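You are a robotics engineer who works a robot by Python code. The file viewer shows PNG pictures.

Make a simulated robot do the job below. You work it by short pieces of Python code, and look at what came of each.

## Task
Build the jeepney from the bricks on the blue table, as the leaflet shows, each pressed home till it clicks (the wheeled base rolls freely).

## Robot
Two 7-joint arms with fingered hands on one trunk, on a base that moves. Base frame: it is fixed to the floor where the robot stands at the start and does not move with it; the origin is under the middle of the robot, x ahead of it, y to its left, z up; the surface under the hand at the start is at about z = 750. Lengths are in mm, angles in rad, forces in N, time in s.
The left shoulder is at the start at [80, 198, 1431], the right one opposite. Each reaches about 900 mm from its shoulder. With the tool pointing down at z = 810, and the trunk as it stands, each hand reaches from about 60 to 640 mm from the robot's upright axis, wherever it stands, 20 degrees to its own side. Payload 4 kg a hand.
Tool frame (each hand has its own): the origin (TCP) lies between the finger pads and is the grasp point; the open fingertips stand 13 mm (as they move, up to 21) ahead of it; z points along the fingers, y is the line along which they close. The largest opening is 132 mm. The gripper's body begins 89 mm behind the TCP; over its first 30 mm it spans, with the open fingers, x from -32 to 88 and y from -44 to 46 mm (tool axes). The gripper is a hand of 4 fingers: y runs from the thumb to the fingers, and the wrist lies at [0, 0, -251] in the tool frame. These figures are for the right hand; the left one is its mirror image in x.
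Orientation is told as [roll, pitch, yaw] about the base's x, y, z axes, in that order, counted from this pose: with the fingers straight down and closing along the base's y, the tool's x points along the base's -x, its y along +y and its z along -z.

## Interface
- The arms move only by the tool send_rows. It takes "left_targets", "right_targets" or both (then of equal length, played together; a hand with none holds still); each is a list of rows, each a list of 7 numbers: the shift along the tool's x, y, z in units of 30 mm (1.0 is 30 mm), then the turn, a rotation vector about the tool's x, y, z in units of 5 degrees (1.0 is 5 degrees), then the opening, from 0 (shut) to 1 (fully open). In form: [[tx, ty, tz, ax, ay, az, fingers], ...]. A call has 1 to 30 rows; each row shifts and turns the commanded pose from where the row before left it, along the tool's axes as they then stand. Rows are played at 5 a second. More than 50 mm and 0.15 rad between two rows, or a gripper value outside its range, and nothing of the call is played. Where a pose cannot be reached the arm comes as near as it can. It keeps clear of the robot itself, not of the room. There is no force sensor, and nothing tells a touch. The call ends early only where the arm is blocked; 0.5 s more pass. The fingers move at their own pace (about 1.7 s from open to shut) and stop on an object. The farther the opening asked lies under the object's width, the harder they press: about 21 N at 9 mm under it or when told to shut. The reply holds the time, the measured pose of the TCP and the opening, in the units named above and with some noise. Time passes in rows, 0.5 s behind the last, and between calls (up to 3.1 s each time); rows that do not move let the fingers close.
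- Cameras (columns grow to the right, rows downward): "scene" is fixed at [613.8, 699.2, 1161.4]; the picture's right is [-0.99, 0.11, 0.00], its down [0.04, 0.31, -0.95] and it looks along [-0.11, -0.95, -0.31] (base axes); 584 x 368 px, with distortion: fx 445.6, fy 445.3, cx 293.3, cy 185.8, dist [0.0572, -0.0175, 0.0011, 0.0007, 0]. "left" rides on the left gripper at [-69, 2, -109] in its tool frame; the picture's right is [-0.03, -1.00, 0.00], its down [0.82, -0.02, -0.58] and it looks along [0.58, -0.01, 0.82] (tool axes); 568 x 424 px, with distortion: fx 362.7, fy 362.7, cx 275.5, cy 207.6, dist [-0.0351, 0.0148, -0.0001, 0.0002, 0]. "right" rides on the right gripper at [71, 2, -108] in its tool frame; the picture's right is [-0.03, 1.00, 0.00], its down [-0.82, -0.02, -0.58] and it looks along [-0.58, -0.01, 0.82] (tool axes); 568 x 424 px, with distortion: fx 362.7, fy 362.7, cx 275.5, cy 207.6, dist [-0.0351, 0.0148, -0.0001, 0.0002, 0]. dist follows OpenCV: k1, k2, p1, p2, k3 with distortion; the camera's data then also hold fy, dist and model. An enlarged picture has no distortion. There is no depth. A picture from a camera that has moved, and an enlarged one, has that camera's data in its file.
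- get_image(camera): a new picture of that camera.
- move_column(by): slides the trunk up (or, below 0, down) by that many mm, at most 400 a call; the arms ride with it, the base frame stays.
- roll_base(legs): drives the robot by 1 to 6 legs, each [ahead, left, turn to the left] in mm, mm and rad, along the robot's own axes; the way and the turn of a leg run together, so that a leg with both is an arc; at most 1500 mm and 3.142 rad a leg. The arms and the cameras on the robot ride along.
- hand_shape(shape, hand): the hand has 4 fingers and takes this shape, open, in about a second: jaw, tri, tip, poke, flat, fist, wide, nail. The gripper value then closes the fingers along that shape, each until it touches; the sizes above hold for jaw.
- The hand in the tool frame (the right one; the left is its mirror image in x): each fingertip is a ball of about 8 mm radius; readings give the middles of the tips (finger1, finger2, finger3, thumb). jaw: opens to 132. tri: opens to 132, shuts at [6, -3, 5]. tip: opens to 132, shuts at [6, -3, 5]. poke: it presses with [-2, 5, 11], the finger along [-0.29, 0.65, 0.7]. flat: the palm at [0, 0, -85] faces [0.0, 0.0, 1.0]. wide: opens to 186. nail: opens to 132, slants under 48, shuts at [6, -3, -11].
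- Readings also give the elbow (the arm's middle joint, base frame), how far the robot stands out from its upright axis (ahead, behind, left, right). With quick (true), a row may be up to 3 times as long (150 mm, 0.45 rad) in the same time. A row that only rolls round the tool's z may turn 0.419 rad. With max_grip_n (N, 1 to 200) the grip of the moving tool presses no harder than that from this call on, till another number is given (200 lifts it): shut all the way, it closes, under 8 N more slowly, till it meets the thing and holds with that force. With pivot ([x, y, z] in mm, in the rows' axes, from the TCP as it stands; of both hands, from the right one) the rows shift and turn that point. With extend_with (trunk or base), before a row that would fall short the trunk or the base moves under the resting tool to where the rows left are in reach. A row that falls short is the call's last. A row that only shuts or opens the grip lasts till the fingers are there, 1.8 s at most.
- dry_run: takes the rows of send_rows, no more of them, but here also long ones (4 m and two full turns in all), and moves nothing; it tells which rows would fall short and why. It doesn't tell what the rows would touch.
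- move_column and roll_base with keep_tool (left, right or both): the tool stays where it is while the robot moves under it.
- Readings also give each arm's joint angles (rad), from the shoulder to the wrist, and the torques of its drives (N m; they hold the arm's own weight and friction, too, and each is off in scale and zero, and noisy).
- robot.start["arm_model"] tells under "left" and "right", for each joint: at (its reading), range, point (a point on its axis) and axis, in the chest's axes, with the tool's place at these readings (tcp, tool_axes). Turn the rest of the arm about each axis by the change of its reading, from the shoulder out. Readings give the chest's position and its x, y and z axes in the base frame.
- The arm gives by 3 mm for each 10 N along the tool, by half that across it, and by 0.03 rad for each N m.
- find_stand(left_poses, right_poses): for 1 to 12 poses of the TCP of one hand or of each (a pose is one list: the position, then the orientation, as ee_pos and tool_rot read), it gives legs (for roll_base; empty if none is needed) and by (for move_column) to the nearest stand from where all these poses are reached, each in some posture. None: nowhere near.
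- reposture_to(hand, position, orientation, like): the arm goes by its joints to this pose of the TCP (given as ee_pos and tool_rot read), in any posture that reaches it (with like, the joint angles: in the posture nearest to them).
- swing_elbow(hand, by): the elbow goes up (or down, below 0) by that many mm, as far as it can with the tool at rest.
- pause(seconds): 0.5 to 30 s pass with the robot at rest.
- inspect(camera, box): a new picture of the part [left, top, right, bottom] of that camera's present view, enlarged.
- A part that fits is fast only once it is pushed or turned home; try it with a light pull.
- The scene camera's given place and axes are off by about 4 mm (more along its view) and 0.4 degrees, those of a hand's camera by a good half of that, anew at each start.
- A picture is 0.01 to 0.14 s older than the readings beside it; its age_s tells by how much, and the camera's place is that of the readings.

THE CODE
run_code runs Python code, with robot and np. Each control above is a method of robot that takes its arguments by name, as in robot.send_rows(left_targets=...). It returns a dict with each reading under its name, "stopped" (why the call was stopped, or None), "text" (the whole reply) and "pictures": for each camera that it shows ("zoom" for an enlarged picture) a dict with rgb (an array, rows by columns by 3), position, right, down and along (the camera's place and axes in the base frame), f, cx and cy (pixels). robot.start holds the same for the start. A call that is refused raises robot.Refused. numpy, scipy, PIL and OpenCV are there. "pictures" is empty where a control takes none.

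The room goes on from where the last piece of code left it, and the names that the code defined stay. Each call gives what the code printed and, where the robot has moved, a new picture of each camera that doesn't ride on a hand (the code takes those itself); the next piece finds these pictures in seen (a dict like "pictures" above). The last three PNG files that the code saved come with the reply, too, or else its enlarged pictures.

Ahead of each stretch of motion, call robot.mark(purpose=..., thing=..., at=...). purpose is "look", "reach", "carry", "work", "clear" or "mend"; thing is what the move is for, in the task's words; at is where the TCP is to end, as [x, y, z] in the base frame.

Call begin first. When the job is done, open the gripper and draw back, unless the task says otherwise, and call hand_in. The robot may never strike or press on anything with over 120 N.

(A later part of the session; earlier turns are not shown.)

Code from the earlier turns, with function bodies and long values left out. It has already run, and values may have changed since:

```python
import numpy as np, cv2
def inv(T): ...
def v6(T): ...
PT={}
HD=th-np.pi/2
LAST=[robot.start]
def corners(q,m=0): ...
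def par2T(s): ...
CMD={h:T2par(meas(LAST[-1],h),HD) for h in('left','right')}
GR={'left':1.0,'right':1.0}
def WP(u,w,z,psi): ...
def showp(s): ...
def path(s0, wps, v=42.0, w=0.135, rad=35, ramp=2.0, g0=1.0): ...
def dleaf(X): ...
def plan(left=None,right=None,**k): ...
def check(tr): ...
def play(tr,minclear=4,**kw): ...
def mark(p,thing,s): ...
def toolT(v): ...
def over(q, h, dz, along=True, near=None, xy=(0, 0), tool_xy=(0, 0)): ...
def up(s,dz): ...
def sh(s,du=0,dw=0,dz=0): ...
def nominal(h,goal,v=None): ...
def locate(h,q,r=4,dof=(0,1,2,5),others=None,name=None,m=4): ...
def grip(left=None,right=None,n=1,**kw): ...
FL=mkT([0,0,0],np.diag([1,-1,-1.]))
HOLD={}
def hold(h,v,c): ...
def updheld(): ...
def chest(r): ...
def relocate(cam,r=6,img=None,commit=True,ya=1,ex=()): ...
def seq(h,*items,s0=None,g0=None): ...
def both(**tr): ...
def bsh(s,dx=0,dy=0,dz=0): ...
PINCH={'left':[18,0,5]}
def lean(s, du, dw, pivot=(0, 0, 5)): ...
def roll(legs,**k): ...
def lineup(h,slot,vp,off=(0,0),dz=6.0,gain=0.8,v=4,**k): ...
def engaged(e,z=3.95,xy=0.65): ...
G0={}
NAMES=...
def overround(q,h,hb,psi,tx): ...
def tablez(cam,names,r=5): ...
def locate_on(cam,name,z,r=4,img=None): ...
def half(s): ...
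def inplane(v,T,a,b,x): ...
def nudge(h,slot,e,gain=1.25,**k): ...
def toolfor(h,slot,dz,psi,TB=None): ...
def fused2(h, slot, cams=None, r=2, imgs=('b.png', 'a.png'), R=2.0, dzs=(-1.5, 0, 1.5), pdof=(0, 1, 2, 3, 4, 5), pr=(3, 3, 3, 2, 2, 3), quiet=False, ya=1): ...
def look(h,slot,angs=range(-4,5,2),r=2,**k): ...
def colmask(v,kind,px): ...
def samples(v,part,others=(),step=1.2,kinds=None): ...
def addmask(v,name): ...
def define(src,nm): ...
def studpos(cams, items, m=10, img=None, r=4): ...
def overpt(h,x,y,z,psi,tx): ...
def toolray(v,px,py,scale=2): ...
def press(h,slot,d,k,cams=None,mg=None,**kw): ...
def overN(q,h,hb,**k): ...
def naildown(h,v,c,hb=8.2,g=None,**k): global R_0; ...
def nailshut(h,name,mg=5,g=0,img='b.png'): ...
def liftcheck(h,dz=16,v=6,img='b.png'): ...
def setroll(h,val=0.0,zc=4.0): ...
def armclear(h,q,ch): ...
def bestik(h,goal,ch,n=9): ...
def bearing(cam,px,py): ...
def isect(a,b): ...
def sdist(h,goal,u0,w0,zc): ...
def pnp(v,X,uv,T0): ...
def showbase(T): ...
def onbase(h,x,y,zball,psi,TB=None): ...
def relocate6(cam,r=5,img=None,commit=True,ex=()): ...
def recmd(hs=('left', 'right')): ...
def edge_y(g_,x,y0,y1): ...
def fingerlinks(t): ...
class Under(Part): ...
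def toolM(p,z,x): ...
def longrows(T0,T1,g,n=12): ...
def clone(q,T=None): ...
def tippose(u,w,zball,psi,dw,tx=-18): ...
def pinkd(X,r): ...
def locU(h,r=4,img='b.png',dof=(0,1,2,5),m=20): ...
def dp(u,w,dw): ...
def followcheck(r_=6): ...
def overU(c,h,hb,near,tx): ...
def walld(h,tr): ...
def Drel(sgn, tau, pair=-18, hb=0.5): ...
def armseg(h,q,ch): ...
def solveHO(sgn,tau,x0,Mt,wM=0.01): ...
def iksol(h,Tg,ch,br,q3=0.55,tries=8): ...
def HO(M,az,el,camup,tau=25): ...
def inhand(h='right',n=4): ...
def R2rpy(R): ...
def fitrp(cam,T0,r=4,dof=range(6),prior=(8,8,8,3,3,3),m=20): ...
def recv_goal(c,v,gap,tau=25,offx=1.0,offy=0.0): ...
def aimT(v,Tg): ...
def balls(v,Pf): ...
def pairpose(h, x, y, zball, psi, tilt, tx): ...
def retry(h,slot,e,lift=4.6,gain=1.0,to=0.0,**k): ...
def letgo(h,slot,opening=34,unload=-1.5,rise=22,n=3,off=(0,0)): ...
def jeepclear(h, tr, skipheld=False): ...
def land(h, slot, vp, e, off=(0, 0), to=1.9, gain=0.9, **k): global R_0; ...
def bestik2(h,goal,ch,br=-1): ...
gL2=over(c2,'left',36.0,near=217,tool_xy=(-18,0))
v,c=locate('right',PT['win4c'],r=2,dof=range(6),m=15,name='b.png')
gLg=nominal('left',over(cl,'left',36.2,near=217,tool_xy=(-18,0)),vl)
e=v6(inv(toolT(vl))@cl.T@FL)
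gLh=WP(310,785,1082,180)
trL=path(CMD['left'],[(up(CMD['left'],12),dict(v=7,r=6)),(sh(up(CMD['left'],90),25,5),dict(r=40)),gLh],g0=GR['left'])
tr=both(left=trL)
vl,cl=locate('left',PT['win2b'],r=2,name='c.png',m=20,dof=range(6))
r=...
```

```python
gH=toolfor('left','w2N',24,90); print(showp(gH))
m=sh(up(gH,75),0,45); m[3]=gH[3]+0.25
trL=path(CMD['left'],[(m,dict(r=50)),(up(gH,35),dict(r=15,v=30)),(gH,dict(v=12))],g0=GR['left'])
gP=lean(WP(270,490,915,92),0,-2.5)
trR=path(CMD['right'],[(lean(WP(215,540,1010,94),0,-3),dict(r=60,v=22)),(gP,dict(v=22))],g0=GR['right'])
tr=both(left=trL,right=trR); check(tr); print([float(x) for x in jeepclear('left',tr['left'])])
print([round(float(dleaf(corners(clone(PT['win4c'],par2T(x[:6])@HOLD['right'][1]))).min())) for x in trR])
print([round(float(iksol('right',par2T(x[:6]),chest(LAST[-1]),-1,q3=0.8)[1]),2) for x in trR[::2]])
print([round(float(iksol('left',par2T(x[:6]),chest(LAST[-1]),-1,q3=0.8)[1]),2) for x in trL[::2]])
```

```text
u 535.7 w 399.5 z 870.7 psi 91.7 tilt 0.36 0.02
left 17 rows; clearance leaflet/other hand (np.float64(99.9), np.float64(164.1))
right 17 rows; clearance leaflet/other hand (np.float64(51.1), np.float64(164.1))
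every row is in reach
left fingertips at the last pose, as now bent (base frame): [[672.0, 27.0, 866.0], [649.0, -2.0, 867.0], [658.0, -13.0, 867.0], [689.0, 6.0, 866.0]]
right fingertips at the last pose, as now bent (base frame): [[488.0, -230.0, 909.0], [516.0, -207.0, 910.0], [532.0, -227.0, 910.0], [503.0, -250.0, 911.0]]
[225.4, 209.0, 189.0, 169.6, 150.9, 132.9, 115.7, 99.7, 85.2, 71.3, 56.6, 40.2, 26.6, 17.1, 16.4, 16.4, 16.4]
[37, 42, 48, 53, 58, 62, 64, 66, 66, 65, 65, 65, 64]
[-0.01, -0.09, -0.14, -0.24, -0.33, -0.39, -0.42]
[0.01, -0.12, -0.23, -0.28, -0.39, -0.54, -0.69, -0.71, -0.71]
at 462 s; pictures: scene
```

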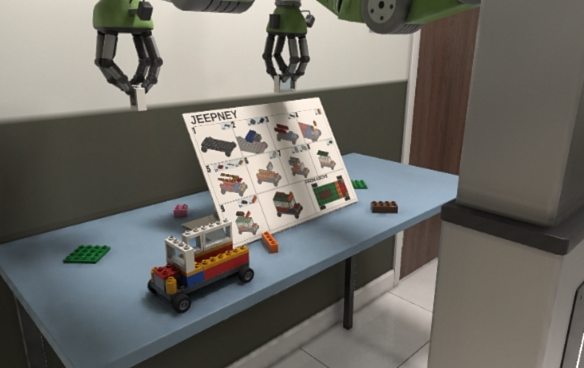

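```python
mark('carry',NAMES['w2N'],gH); r=play(tr); print(r['left_fingertips'],r['left_joint angles'],r['right_joint angles'])
PINCH['left']=[-18,0,5]
relocate('left',r=8,ex=['win2b'])
vp,e=look('left','w2N',r=3)
```

```text
t 465.9 left u 533.3 w 399.3 z 869.8 psi 91.9 tilt 0.21 0.02 | err [-2.41 -0.19 -0.87  0.3  -0.16 -0.  ] open 9.6 q7 -2.22 chest 1425
t 465.9 right u 268.6 w 488.8 z 914.7 psi 92.0 tilt -2.13 -1.29 | err [-1.39 -0.97 -0.3   0.01 -0.13  0.22] open 13.0 q7 -2.17 chest 1425
[[-18.3, 15.3, 4.9], [18.4, 6.4, 3.2], [17.7, -7.2, 2.6], [-18.0, -13.2, 5.2]] [-0.18, -0.637, 0.644, 1.677, 0.705, -2.082, -2.22] [-0.267, -0.497, 0.939, 1.326, 0.724, -2.142, -2.173]
   left: assembly q 0.58 n 1972  u 555.2 w 423.9 z 770.8 yaw 0.74 tilt [-0.16 -0.3 ]
-4 {'n': 318, 'inl': 0.76, 'rms': 0.4, 'sd': array([0.06, 0.05, 0.13, 0.08, 0.09, 0.1 ])} in tool [-18.58   0.84  40.46   0.25  -0.59   0.82]
   left: assembly q 0.67 n 2900  u 555.1 w 423.9 z 770.6 yaw 0.76 tilt [-0.12 -0.26]
   scene: assembly q 0.73 n 4091  u 554.4 w 422.9 z 771.0 yaw 0.86 tilt [-0.06 -0.18]
win2b vs w2N: dxyz [-0.31  1.8  21.39] rot [ 0.25 -0.47  0.18] q 0.71 | others [(0.71, [-0.3, 1.8, 21.4]), (0.71, [-0.3, 1.8, 21.4])]
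      in tool [-18.32   0.98  41.24   0.08  -0.6    1.12]
at 466 s; pictures: scene, b.png, a.png
```

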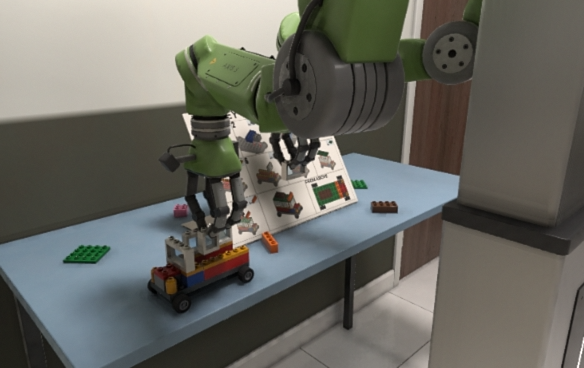

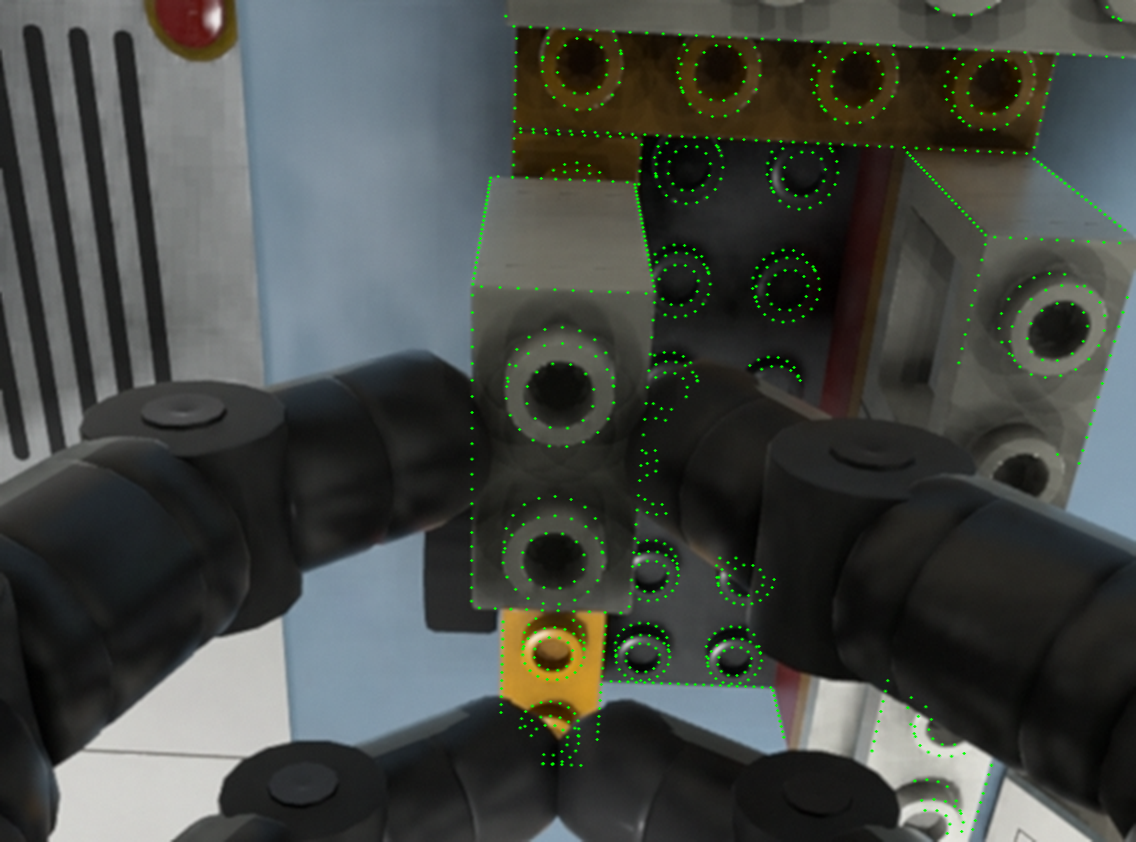

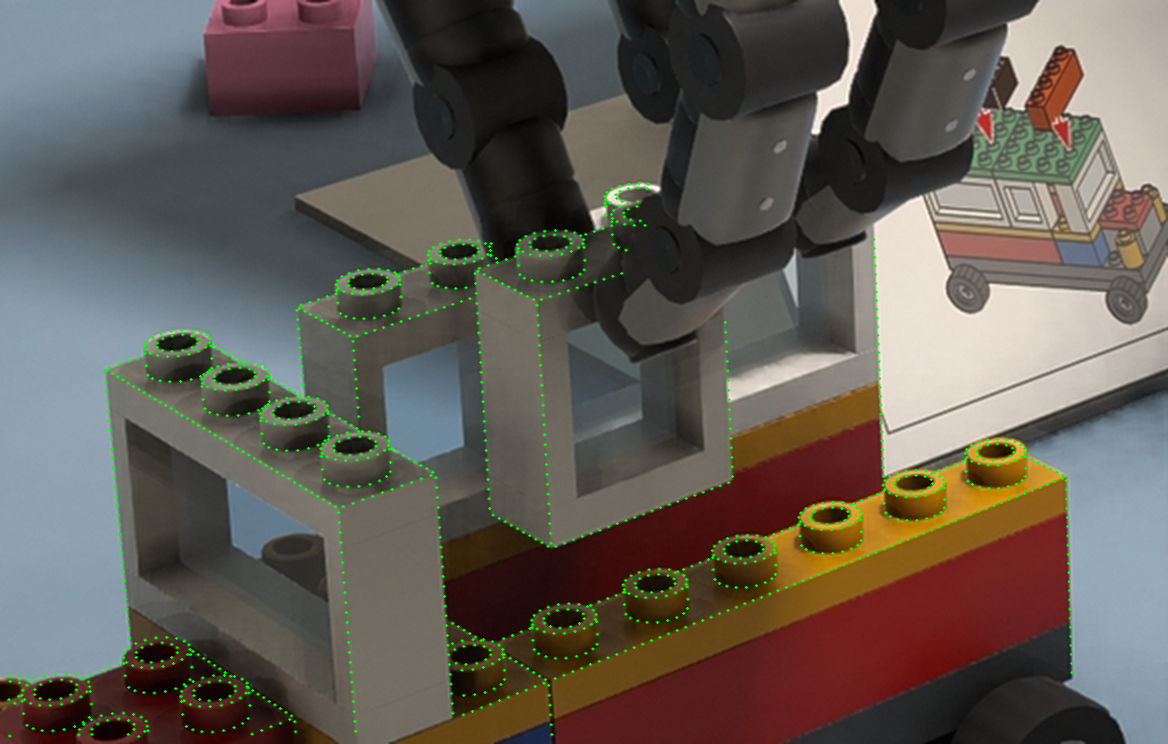

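```python
vp,e=lineup('left','w2N',vp,dz=6.2,gain=0.8,v=4)
if np.hypot(e[0],e[1])<1.3 and e[2]>4.5:
    vp,e=land('left','w2N',vp,e); print(engaged(e))
```

```text
t 467.2 left u 535.8 w 401.0 z 855.2 psi 91.9 tilt -0.10 0.21 | err [-0.63 -0.12 -0.44  0.42 -0.07  0.02] open 9.6 q7 -2.27 chest 1425
-2 {'n': 318, 'inl': 0.74, 'rms': 0.38, 'sd': array([0.05, 0.04, 0.14, 0.07, 0.09, 0.09])} in tool [-18.56   0.97  40.35   0.09  -0.37   1.04]
   left: assembly q 0.64 n 2666  u 553.6 w 423.7 z 771.8 yaw 0.82 tilt [-0.03 -0.25]
   scene: assembly q 0.72 n 4023  u 554.6 w 422.5 z 771.1 yaw 0.89 tilt [-0.04 -0.18]
win2b vs w2N: dxyz [0.11 0.05 7.  ] rot [ 0.1   0.12 -0.09] q 0.68 | others [(0.68, [0.1, 0.1, 7.0]), (0.68, [0.1, 0.0, 7.0])]
      in tool [-18.13   1.14  41.05  -0.12  -0.4    1.33]
t 469.1 left u 535.4 w 402.3 z 851.5 psi 91.9 tilt -0.12 0.05 | err [-0.92  1.17  0.96  0.35 -0.09 -0.14] open 8.5 q7 -2.28 chest 1425
   F [1.36 0.55 0.96]
-2 {'n': 317, 'inl': 0.73, 'rms': 0.39, 'sd': array([0.06, 0.05, 0.14, 0.07, 0.1 , 0.09])} in tool [-18.26   1.59  39.81  -0.49   0.13   1.4 ]
   left: assembly q 0.65 n 2563  u 554.8 w 425.0 z 771.4 yaw 0.76 tilt [ 0.07 -0.38]
   scene: assembly q 0.71 n 3915  u 554.6 w 422.5 z 771.2 yaw 0.91 tilt [-0.03 -0.19]
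win2b vs w2N: dxyz [0.2  0.39 3.39] rot [ 0.45  0.46 -0.21] q 0.73 | others [(0.73, [0.2, 0.4, 3.4]), (0.73, [0.2, 0.4, 3.4])]
      in tool [-18.14   1.68  40.32  -0.61   0.04   1.51]
True
at 469 s; pictures: scene, b.png, a.png
```

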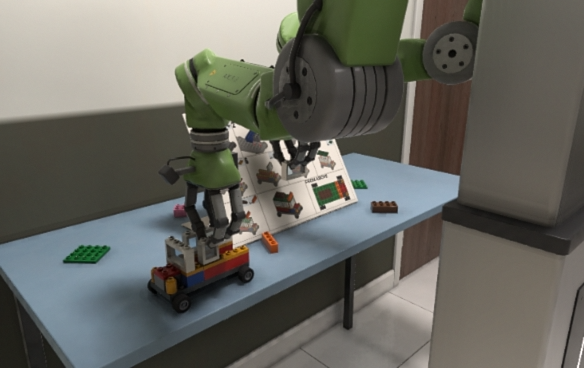

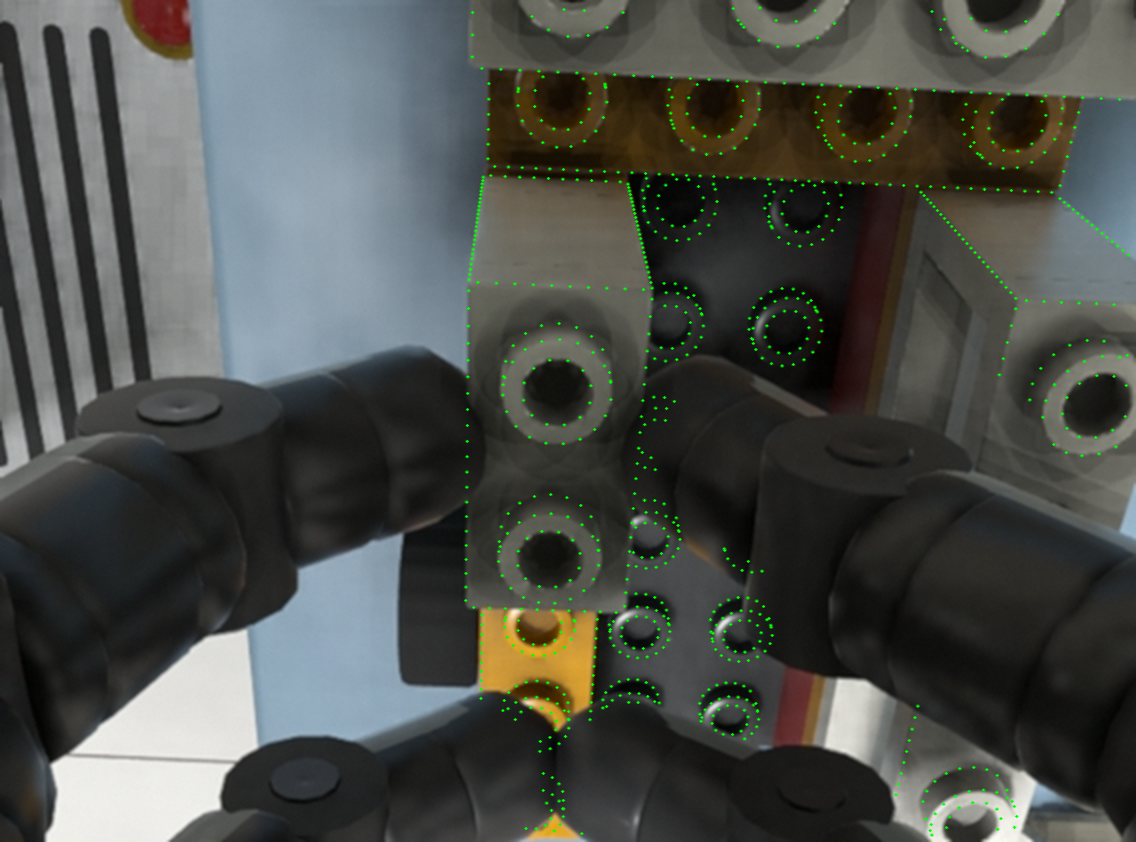

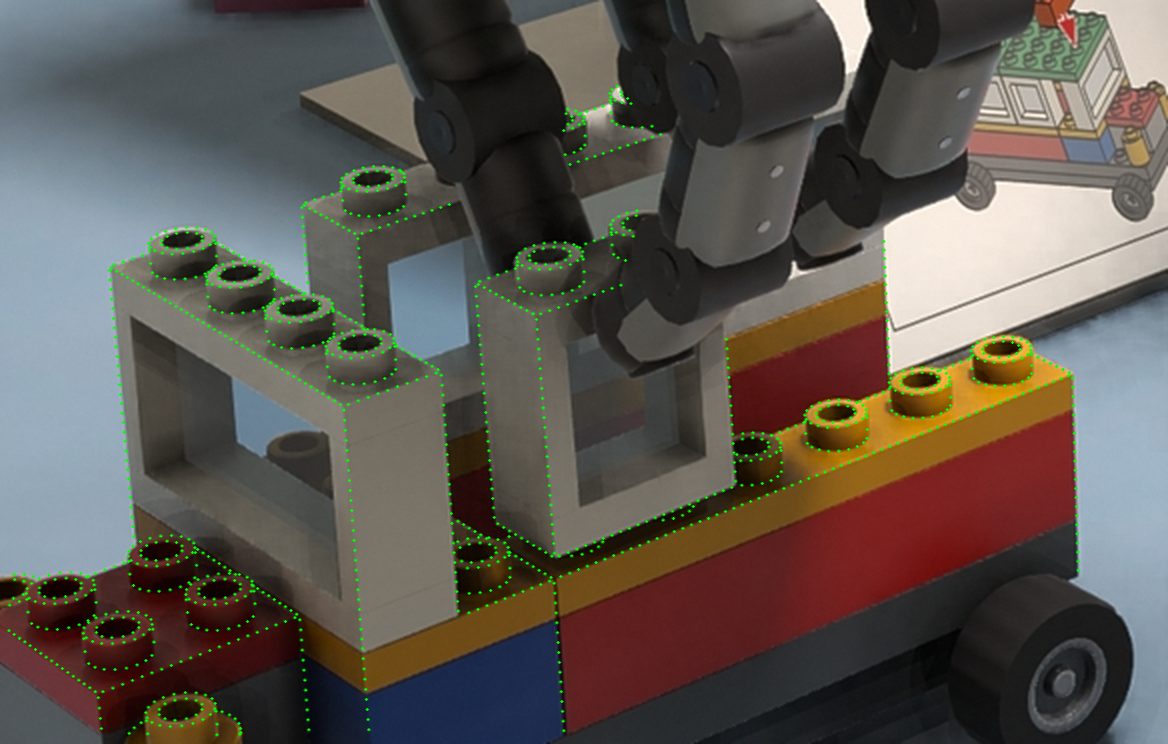

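```python
vp,e=press('left','w2N',10,0.08)
```

```text
t 470.3 left u 534.7 w 401.5 z 846.2 psi 92.0 tilt -0.25 -0.06 | err [-1.73  1.19  4.16  0.47 -0.22 -0.25] open 10.6 q7 -2.29 chest 1426
   F [ 1.45 -0.92 10.74] [[-17.9, 13.8, 4.9], [17.6, 5.9, 2.6], [17.9, -6.0, 1.6], [-18.3, -12.5, 4.1]]
   left: assembly q 0.65 n 2429  u 552.9 w 424.5 z 772.0 yaw 0.84 tilt [ 0.14 -0.3 ]
   scene: assembly q 0.71 n 3805  u 554.2 w 422.5 z 771.2 yaw 0.92 tilt [-0.02 -0.19]
win2b in w2N: dxyz [0.14 0.31 0.11] rot [-0.26  0.02 -0.22] q 0.75 corner gaps [0.15 0.08 0.14 0.07]
      in tool [-18.21   1.32  38.11  -0.07  -0.29   1.53]
at 470 s; pictures: scene, b.png, a.png
```

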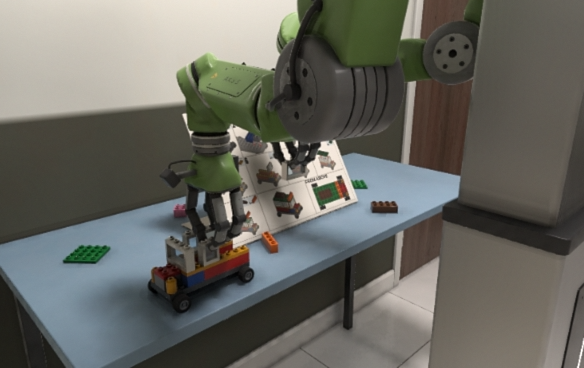

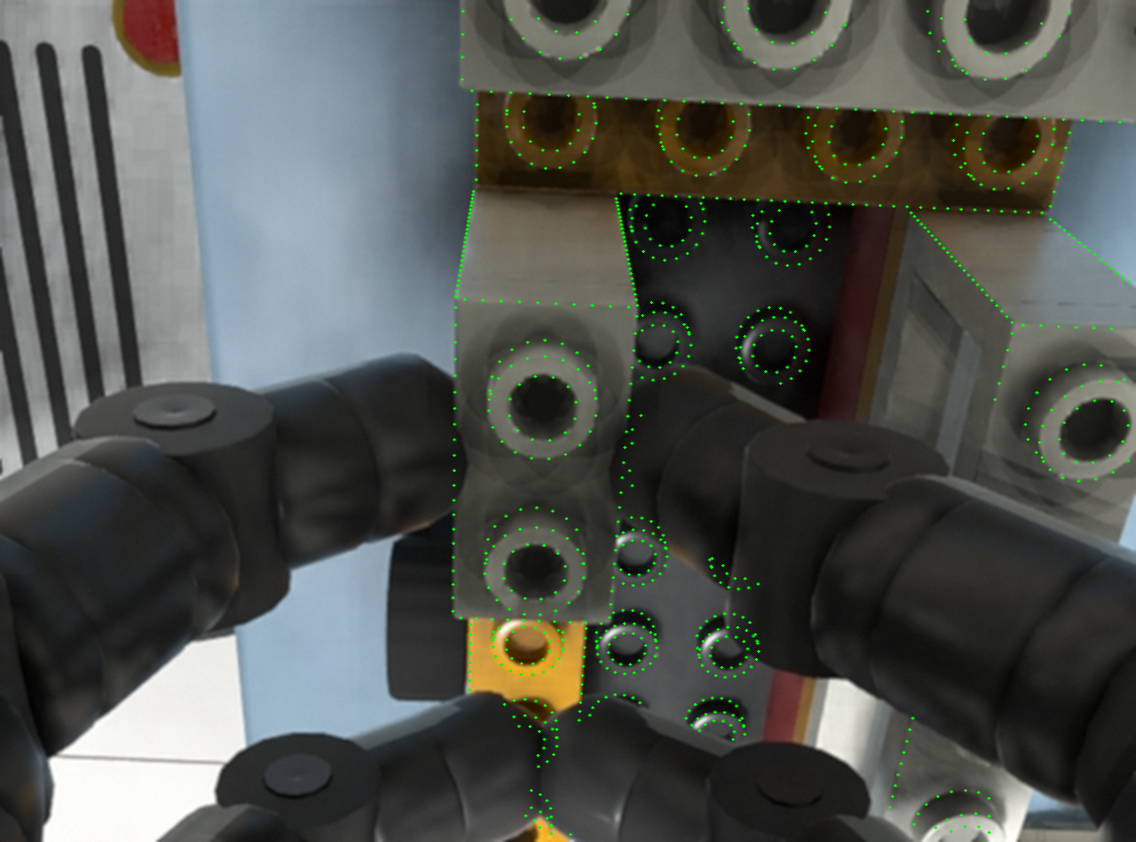

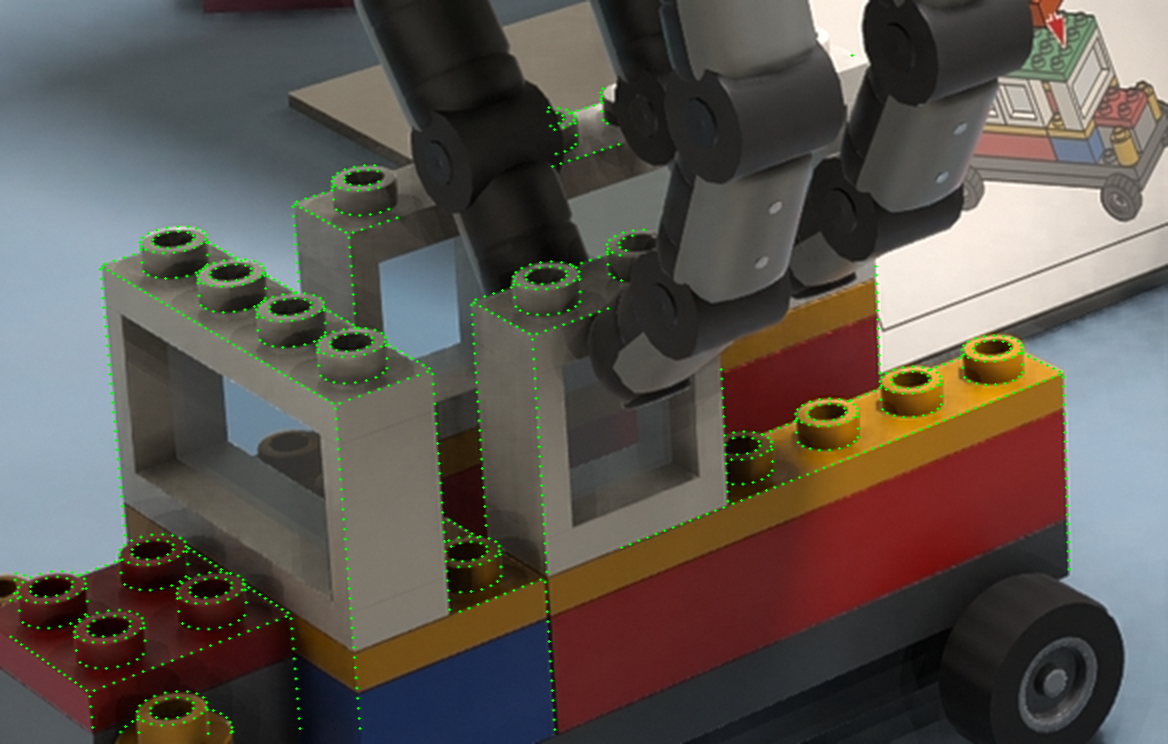

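```python
PINCH['left']=None; G0['left']=bsh(G0['left'],0,0.7)
d=letgo('left','w2N',opening=26,unload=-2.0,rise=25,off=(0,1.0))
```

```text
t 473.6 left u 534.8 w 398.7 z 871.9 psi 91.8 tilt -0.19 0.14 | err [-1.54 -0.76  0.26  0.3  -0.16 -0.05] open 26.4 q7 -2.23 chest 1425
[[-17.8, 21.0, 5.1], [18.0, 19.8, 5.1], [17.7, -21.2, 5.1], [-18.2, -20.9, 5.3]]
scene q 0.7 2573 u 554.2 w 422.5 z 771.2 yaw 0.93 tilt [-0.05 -0.24]
left q 0.7 1979 u 554.8 w 423.7 z 772.2 yaw 0.77 tilt [-0.15 -0.44]
   moved [ 1.84  0.75  0.26 -0.3  -0.13 -0.07]
at 474 s; pictures: scene, a.png, b.png
```

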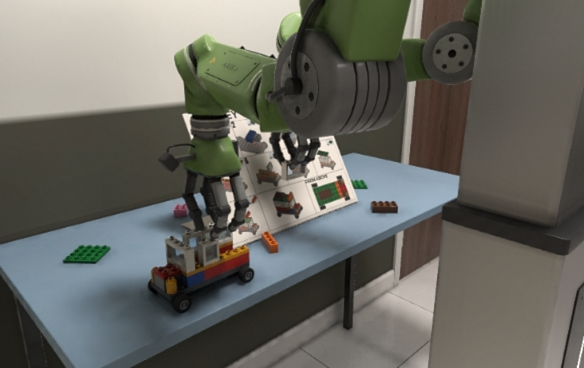

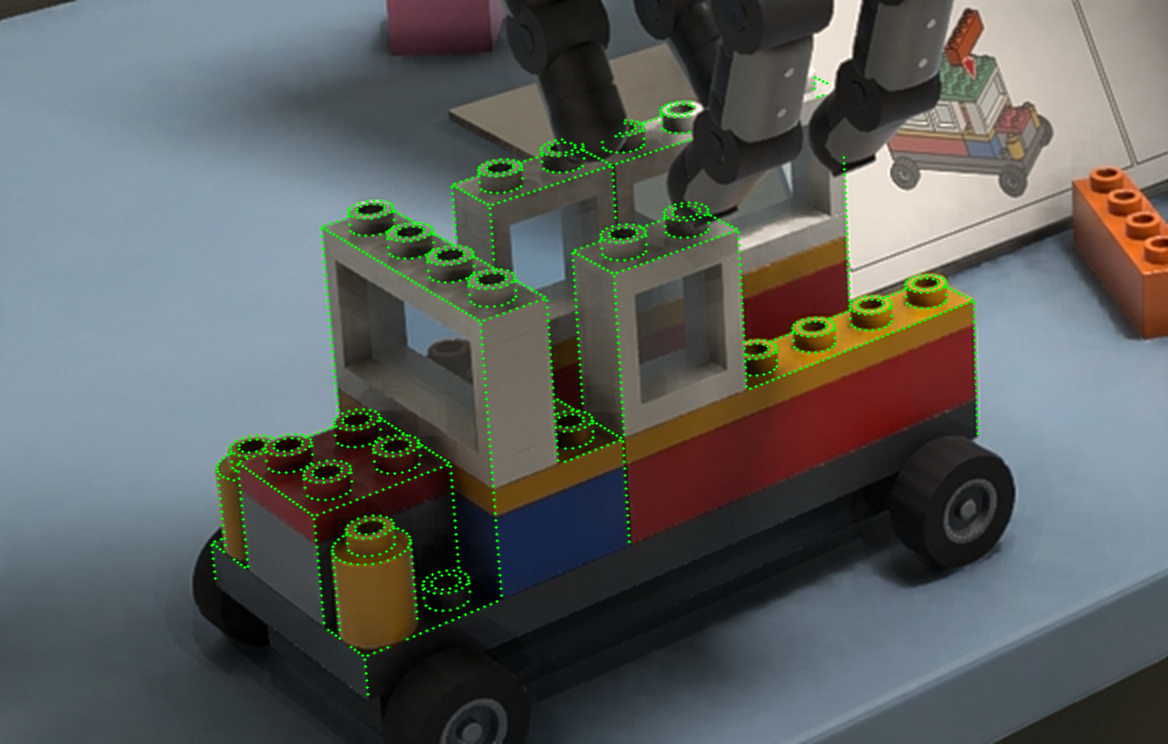

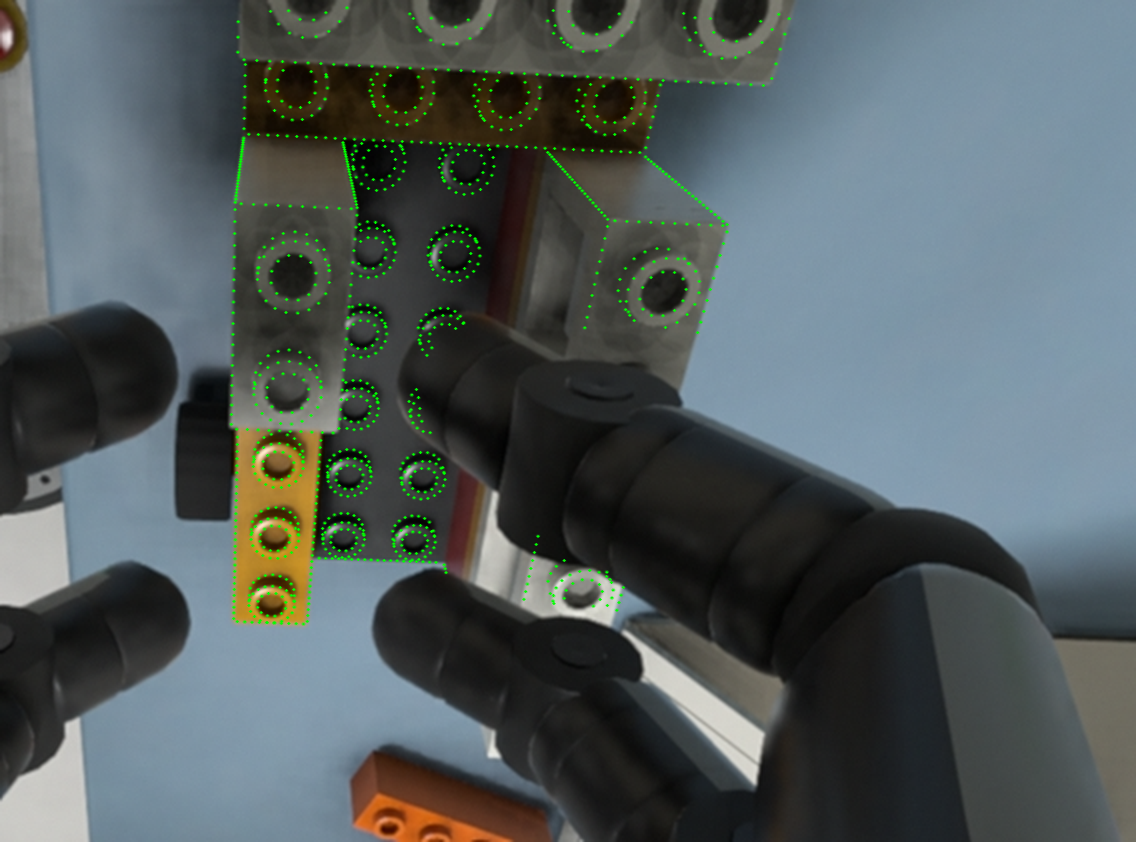

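```python
relocate('scene',r=4)
updheld(); v,c=locate('right',PT['win4c'],r=2,dof=range(6)); hold('right',v,c); print(v6(HOLD['right'][1]@FL))
gH=bsh(toolfor('right','w4N',15,90),-9,0); print(showp(gH))
trR=seq('right',('wait',2),('move',[(bsh(up(gH,35),-75,-10),dict(r=45,v=30)),(bsh(up(gH,10),-12,0),dict(r=10,v=24)),(gH,dict(v=8))]))
trL=path(CMD['left'],[(sh(up(CMD['left'],22),25,10),dict(r=15)),(WP(760,600,900,133),dict(g=80/132))],g0=GR['left'])
tr=both(left=trL,right=trR); check(tr); print([float(x) for x in jeepclear('right',tr['right'])],[float(x) for x in jeepclear('left',tr['left'])])
```

```text
scene: assembly q 0.71 n 2574  u 554.2 w 422.5 z 771.2 yaw 0.93 tilt [-0.08 -0.25]
right win4c   u 267.0 w 491.1 z 875.6  yaw(vs u) -178.2 n 507 inl 0.83 rms 0.32 | in tool [-0.86  1.47 39.98]
[-0.86  1.47 39.98 -1.65 -1.42  0.27]
u 496.6 w 399.6 z 861.1 psi 91.2 tilt -2.09 -0.15
left 15 rows; clearance leaflet/other hand (np.float64(140.4), np.float64(181.0))
right 15 rows; clearance leaflet/other hand (np.float64(61.3), np.float64(181.0))
every row is in reach
left fingertips at the last pose, as now bent (base frame): [[950.0, 2.0, 895.0], [945.0, -33.0, 895.0], [985.0, -40.0, 895.0], [991.0, -5.0, 895.0]]
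right fingertips at the last pose, as now bent (base frame): [[614.0, -21.0, 855.0], [642.0, 1.0, 855.0], [658.0, -19.0, 855.0], [629.0, -41.0, 857.0]]
[176.2, 176.2, 168.4, 147.9, 122.9, 98.0, 73.4, 49.6, 30.8, 24.8, 27.8, 22.5, 15.6, 11.1, 9.4] [17.7, 30.2, 32.3, 32.6, 39.6, 63.5, 92.2, 123.0, 149.4, 159.7, 159.7, 159.7, 159.7, 159.7, 159.7]
at 474 s; pictures: scene, 1957_zoom.png, 1960_zoom.png
```

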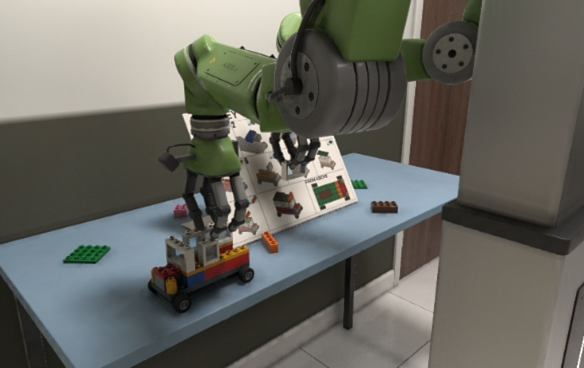

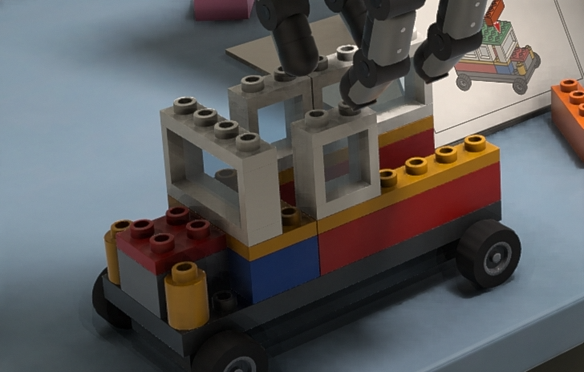

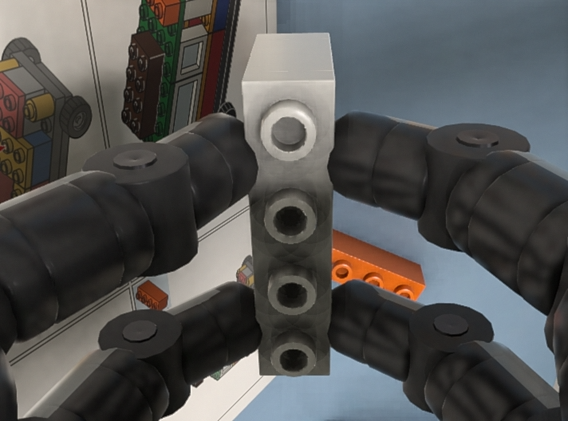

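```python
mark('carry',NAMES['w4N'],gH); r=play(tr); print(r['right_fingertips'])
vp,e=look('right','w4N',r=6)
if abs(e[0]+9)<5 and abs(e[1])<5 and e[2]>9:
    vp,e=lineup('right','w4N',vp,off=(0.4,0.0),dz=6,gain=1.0,v=3)
```

```text
t 476.9 left u 759.1 w 599.2 z 900.1 psi 133.3 tilt -0.28 -0.30 | err [-0.92 -0.77  0.1   0.26 -0.28 -0.3 ] open 79.0 q7 -2.09 chest 1426
t 476.9 right u 495.4 w 399.7 z 860.9 psi 91.4 tilt -2.19 0.09 | err [-1.2   0.07 -0.23  0.2  -0.1   0.24] open 13.0 q7 -1.60 chest 1426
[[18.1, 13.1, 4.6], [-17.9, 13.8, 3.3], [-17.8, -12.0, 4.7], [19.0, -11.5, 3.8]]
   right: assembly q 0.78 n 2243  u 551.8 w 423.5 z 773.1 yaw 0.53 tilt [-0.44  0.11]
   scene: assembly q 0.73 n 4017  u 554.0 w 422.6 z 771.2 yaw 0.99 tilt [-0.12 -0.1 ]
win4c vs w4N: dxyz [-9.75  0.03 15.18] rot [ 0.33 -0.01  0.65] q 0.77 | others [(0.77, [-9.7, 0.0, 15.2]), (0.77, [-9.7, 0.0, 15.2])]
      in tool [-0.79  1.39 40.08 -1.65 -1.28  0.2 ]
t 478.6 right u 506.0 w 400.0 z 850.8 psi 90.4 tilt -2.23 -0.20 | err [-0.66  0.6  -1.13 -0.17  0.13  0.13] open 13.0 q7 -1.59 chest 1426
   right: assembly q 0.79 n 2518  u 550.9 w 424.3 z 772.2 yaw 0.57 tilt [-0.44 -0.01]
   scene: assembly q 0.73 n 3631  u 553.8 w 423.1 z 770.8 yaw 0.94 tilt [-0.08 -0.12]
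win4c vs w4N: dxyz [-0.18 -0.39  5.73] rot [ 0.23 -0.09 -0.38] q 0.76 | others [(0.76, [-0.2, -0.4, 5.7]), (0.76, [-0.2, -0.4, 5.7])]
      in tool [-0.8   1.38 40.18 -1.67 -1.18  0.25]
at 479 s; pictures: scene, b.png, a.png
```

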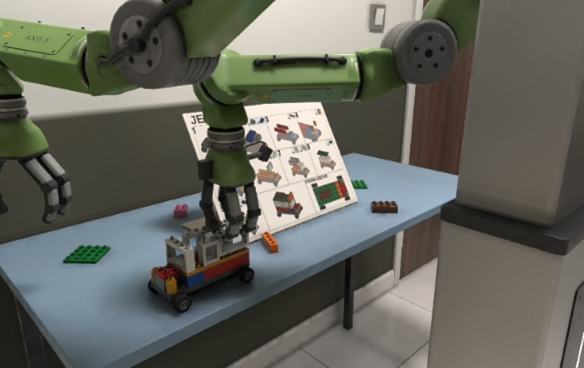

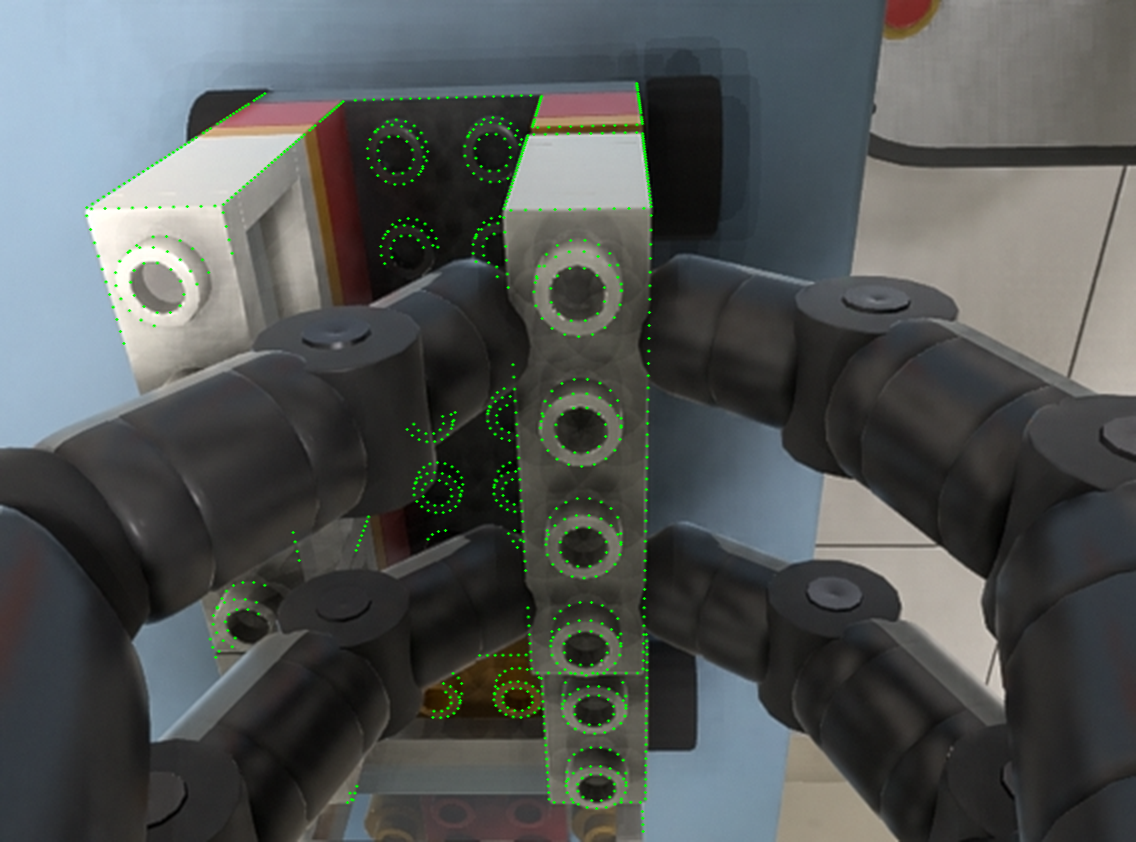

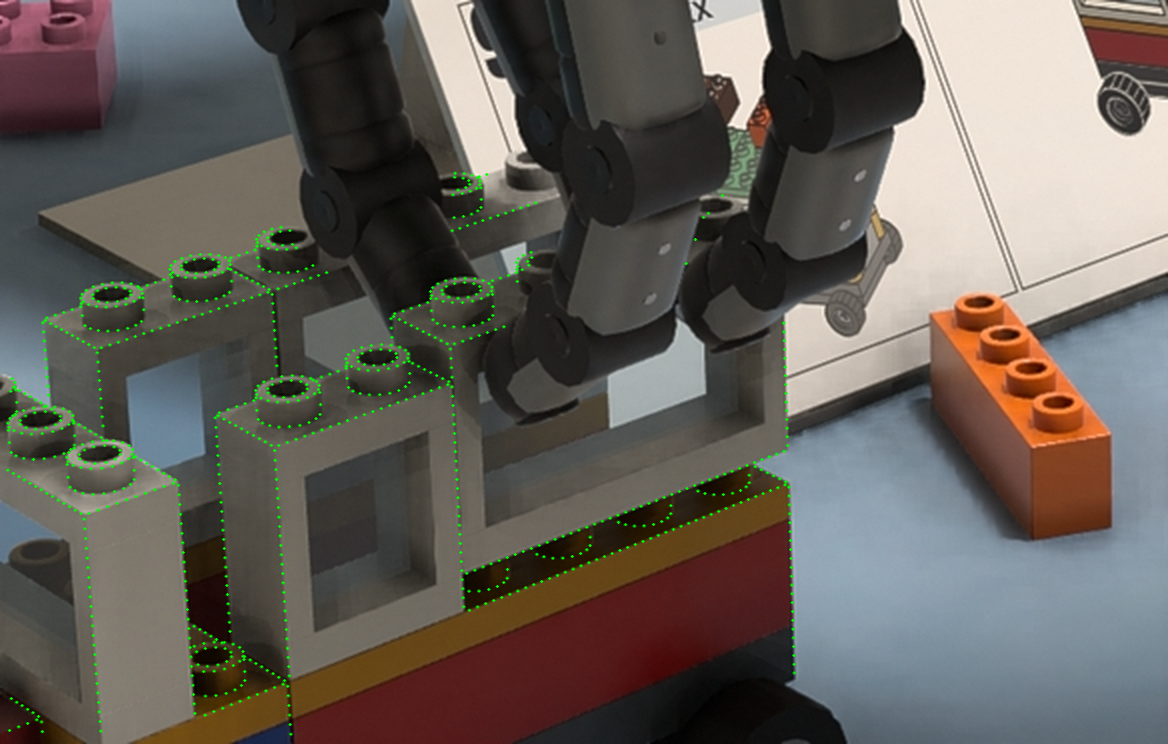

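```python
vp,e=land('right','w4N',vp,e,off=(0.3,0.2)); print(engaged(e))
if engaged(e): vp,e=press('right','w4N',11,0.25)
```

```text
t 480.0 right u 507.7 w 399.6 z 848.5 psi 90.9 tilt -2.15 -0.23 | err [0.58 0.76 0.4  0.07 0.21 0.1 ] open 13.0 q7 -1.60 chest 1426
   F [-2.39 -2.23  6.26]
   right: assembly q 0.79 n 2499  u 554.2 w 424.8 z 772.4 yaw 0.47 tilt [-0.47 -0.  ]
   scene: assembly q 0.73 n 3543  u 555.4 w 423.2 z 770.9 yaw 0.94 tilt [-0.12 -0.12]
win4c vs w4N: dxyz [-0.18  0.18  3.31] rot [0.95 0.01 0.21] q 0.77 | others [(0.77, [-0.2, 0.2, 3.3]), (0.77, [-0.2, 0.2, 3.3])]
      in tool [-0.72  1.81 39.82 -2.39 -1.08  0.13]
True
t 481.3 right u 507.5 w 399.5 z 845.4 psi 90.9 tilt -2.48 -0.56 | err [ 2.63  2.28  6.8   0.13 -0.12 -0.23] open 13.1 q7 -1.61 chest 1426
   F [-0.3   0.88 14.66] [[17.2, 12.6, 4.2], [-17.9, 13.8, 3.3], [-18.4, -12.3, 3.9], [19.0, -11.5, 3.8]]
   right: assembly q 0.81 n 2426  u 552.9 w 423.5 z 771.7 yaw 0.65 tilt [-0.5   0.05]
   scene: assembly q 0.72 n 3326  u 555.2 w 423.1 z 770.9 yaw 0.96 tilt [-0.16 -0.1 ]
win4c in w4N: dxyz [-0.36  0.1   0.08] rot [0.3  0.25 0.23] q 0.82 corner gaps [ 0.18  0.26 -0.09 -0.01]
      in tool [-0.37  1.37 38.81 -1.98 -0.64  0.18]
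at 481 s; pictures: scene, b.png, a.png
```

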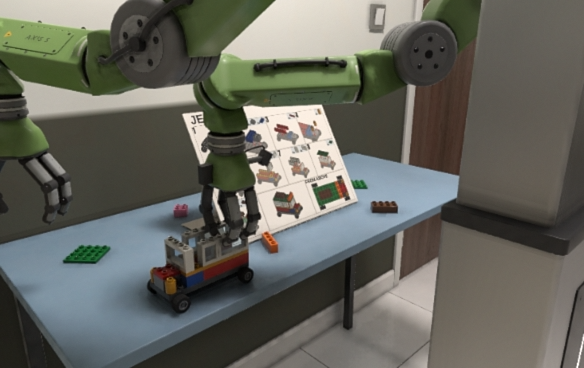

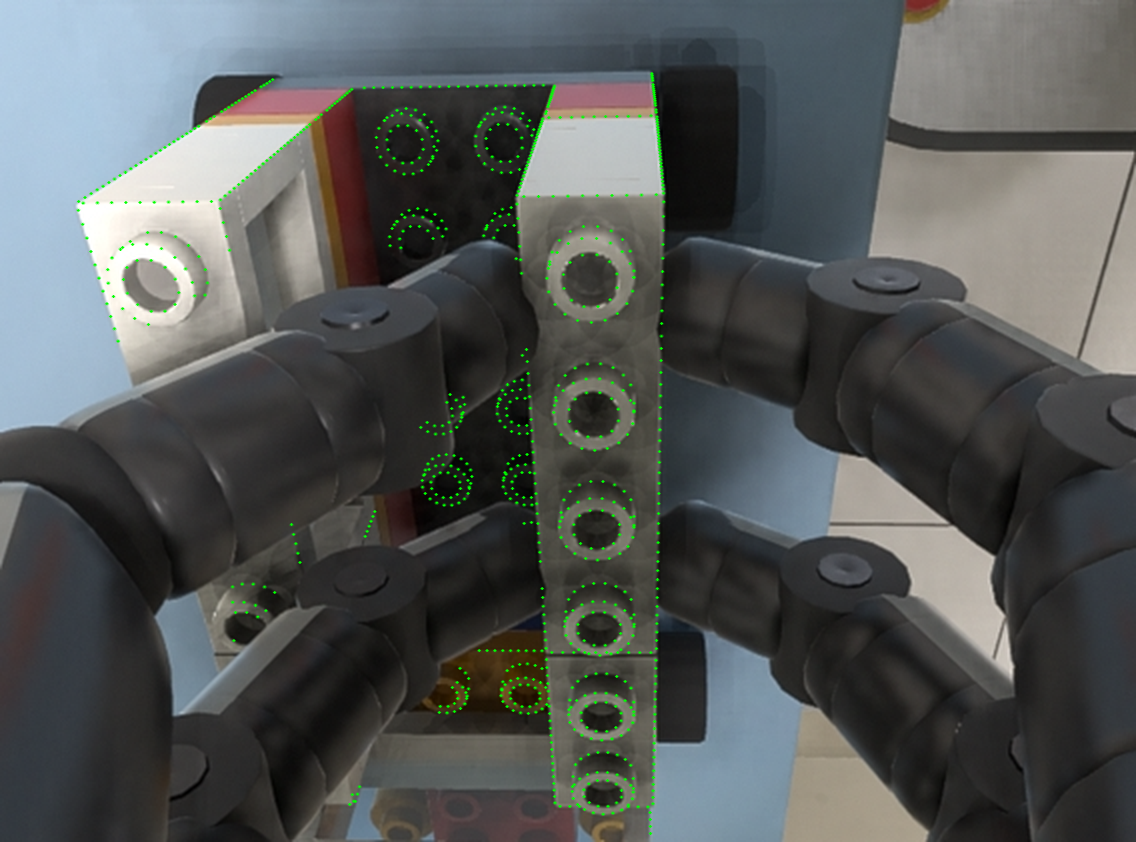

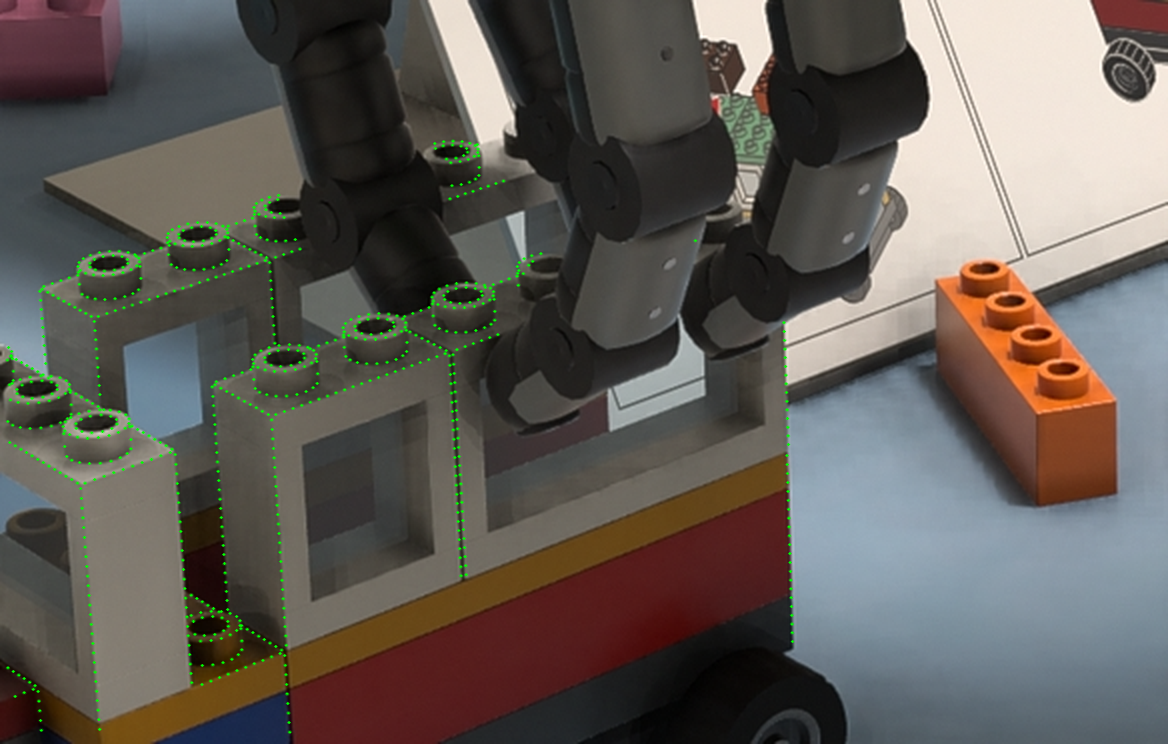

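```python
d=letgo('right','w4N',opening=26,unload=-1.8,rise=25,off=(0,0.5))
seen_=set()
for i,r in enumerate(LAST):
    for h in ('left','right'):
        if r.get(h+'_shape')=='nail':
            t=np.array(r[h+'_fingertips']); key=(h,round(r[h+'_gripper_width']/3))
            if key not in seen_: seen_.add(key); print(i,h,r[h+'_gripper_width'],np.abs(t[:,1]).round(1),t[:,2])
```

```text
t 485.4 right u 505.7 w 397.1 z 867.6 psi 91.0 tilt -2.27 -0.18 | err [-1.4  -1.25 -1.79  0.19  0.09  0.15] open 26.6 q7 -1.56 chest 1424
[[17.6, 20.6, 5.9], [-17.4, 21.0, 4.8], [-17.6, -21.2, 5.7], [19.9, -20.4, 4.9]]
scene q 0.68 2594 u 555.0 w 422.8 z 770.9 yaw 0.93 tilt [-0.01 -0.2 ]
right q 0.77 2275 u 552.3 w 424.2 z 771.9 yaw 0.56 tilt [-0.4  -0.08]
   moved [-0.56 -0.68  0.22  0.1  -0.13 -0.09]
78 right 124.9 [72.5 73.4 71.9 72.5] [6.1 5.9 4.7 6.3]
79 right 46.1 [28.6 27.8 27.8 33.1] [-11.1 -10.8 -10.6  -6. ]
80 right 40.4 [27.5 26.7 27.4 28.4] [-10.8 -11.  -11.6 -11.4]
81 right 29.2 [21.5 22.3 21.2 22.5] [-11.5 -10.7 -11.  -10.7]
82 right 27.9 [19.3 20.6 20.4 21.6] [-12.1 -10.9 -12.1 -11.7]
91 right 19.3 [15.7 18.3 17.2 18. ] [-11.4 -11.5 -10.5 -11. ]
92 right 22.4 [16.8 19.5 16.5 17.7] [-13.  -12.7 -13.1 -12.5]
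94 right 24.8 [21.9 21.  21.3 21.4] [-10.4 -11.7 -11.4 -11. ]
96 right 14.0 [13.7 12.8 13.  14.5] [-11.3 -11.5 -12.1 -11.8]
97 right 13.0 [12.  12.8 13.  14.1] [-11.7 -11.5 -12.2 -12.3]
107 right 10.2 [12.3 11.9 10.9 13.2] [-10.6 -11.1 -10.7 -11.2]
112 right 40.8 [28.6 28.4 29.7 27.4] [-11.9 -11.4 -10.6 -11.2]
at 485 s; pictures: scene, a.png, b.png
```

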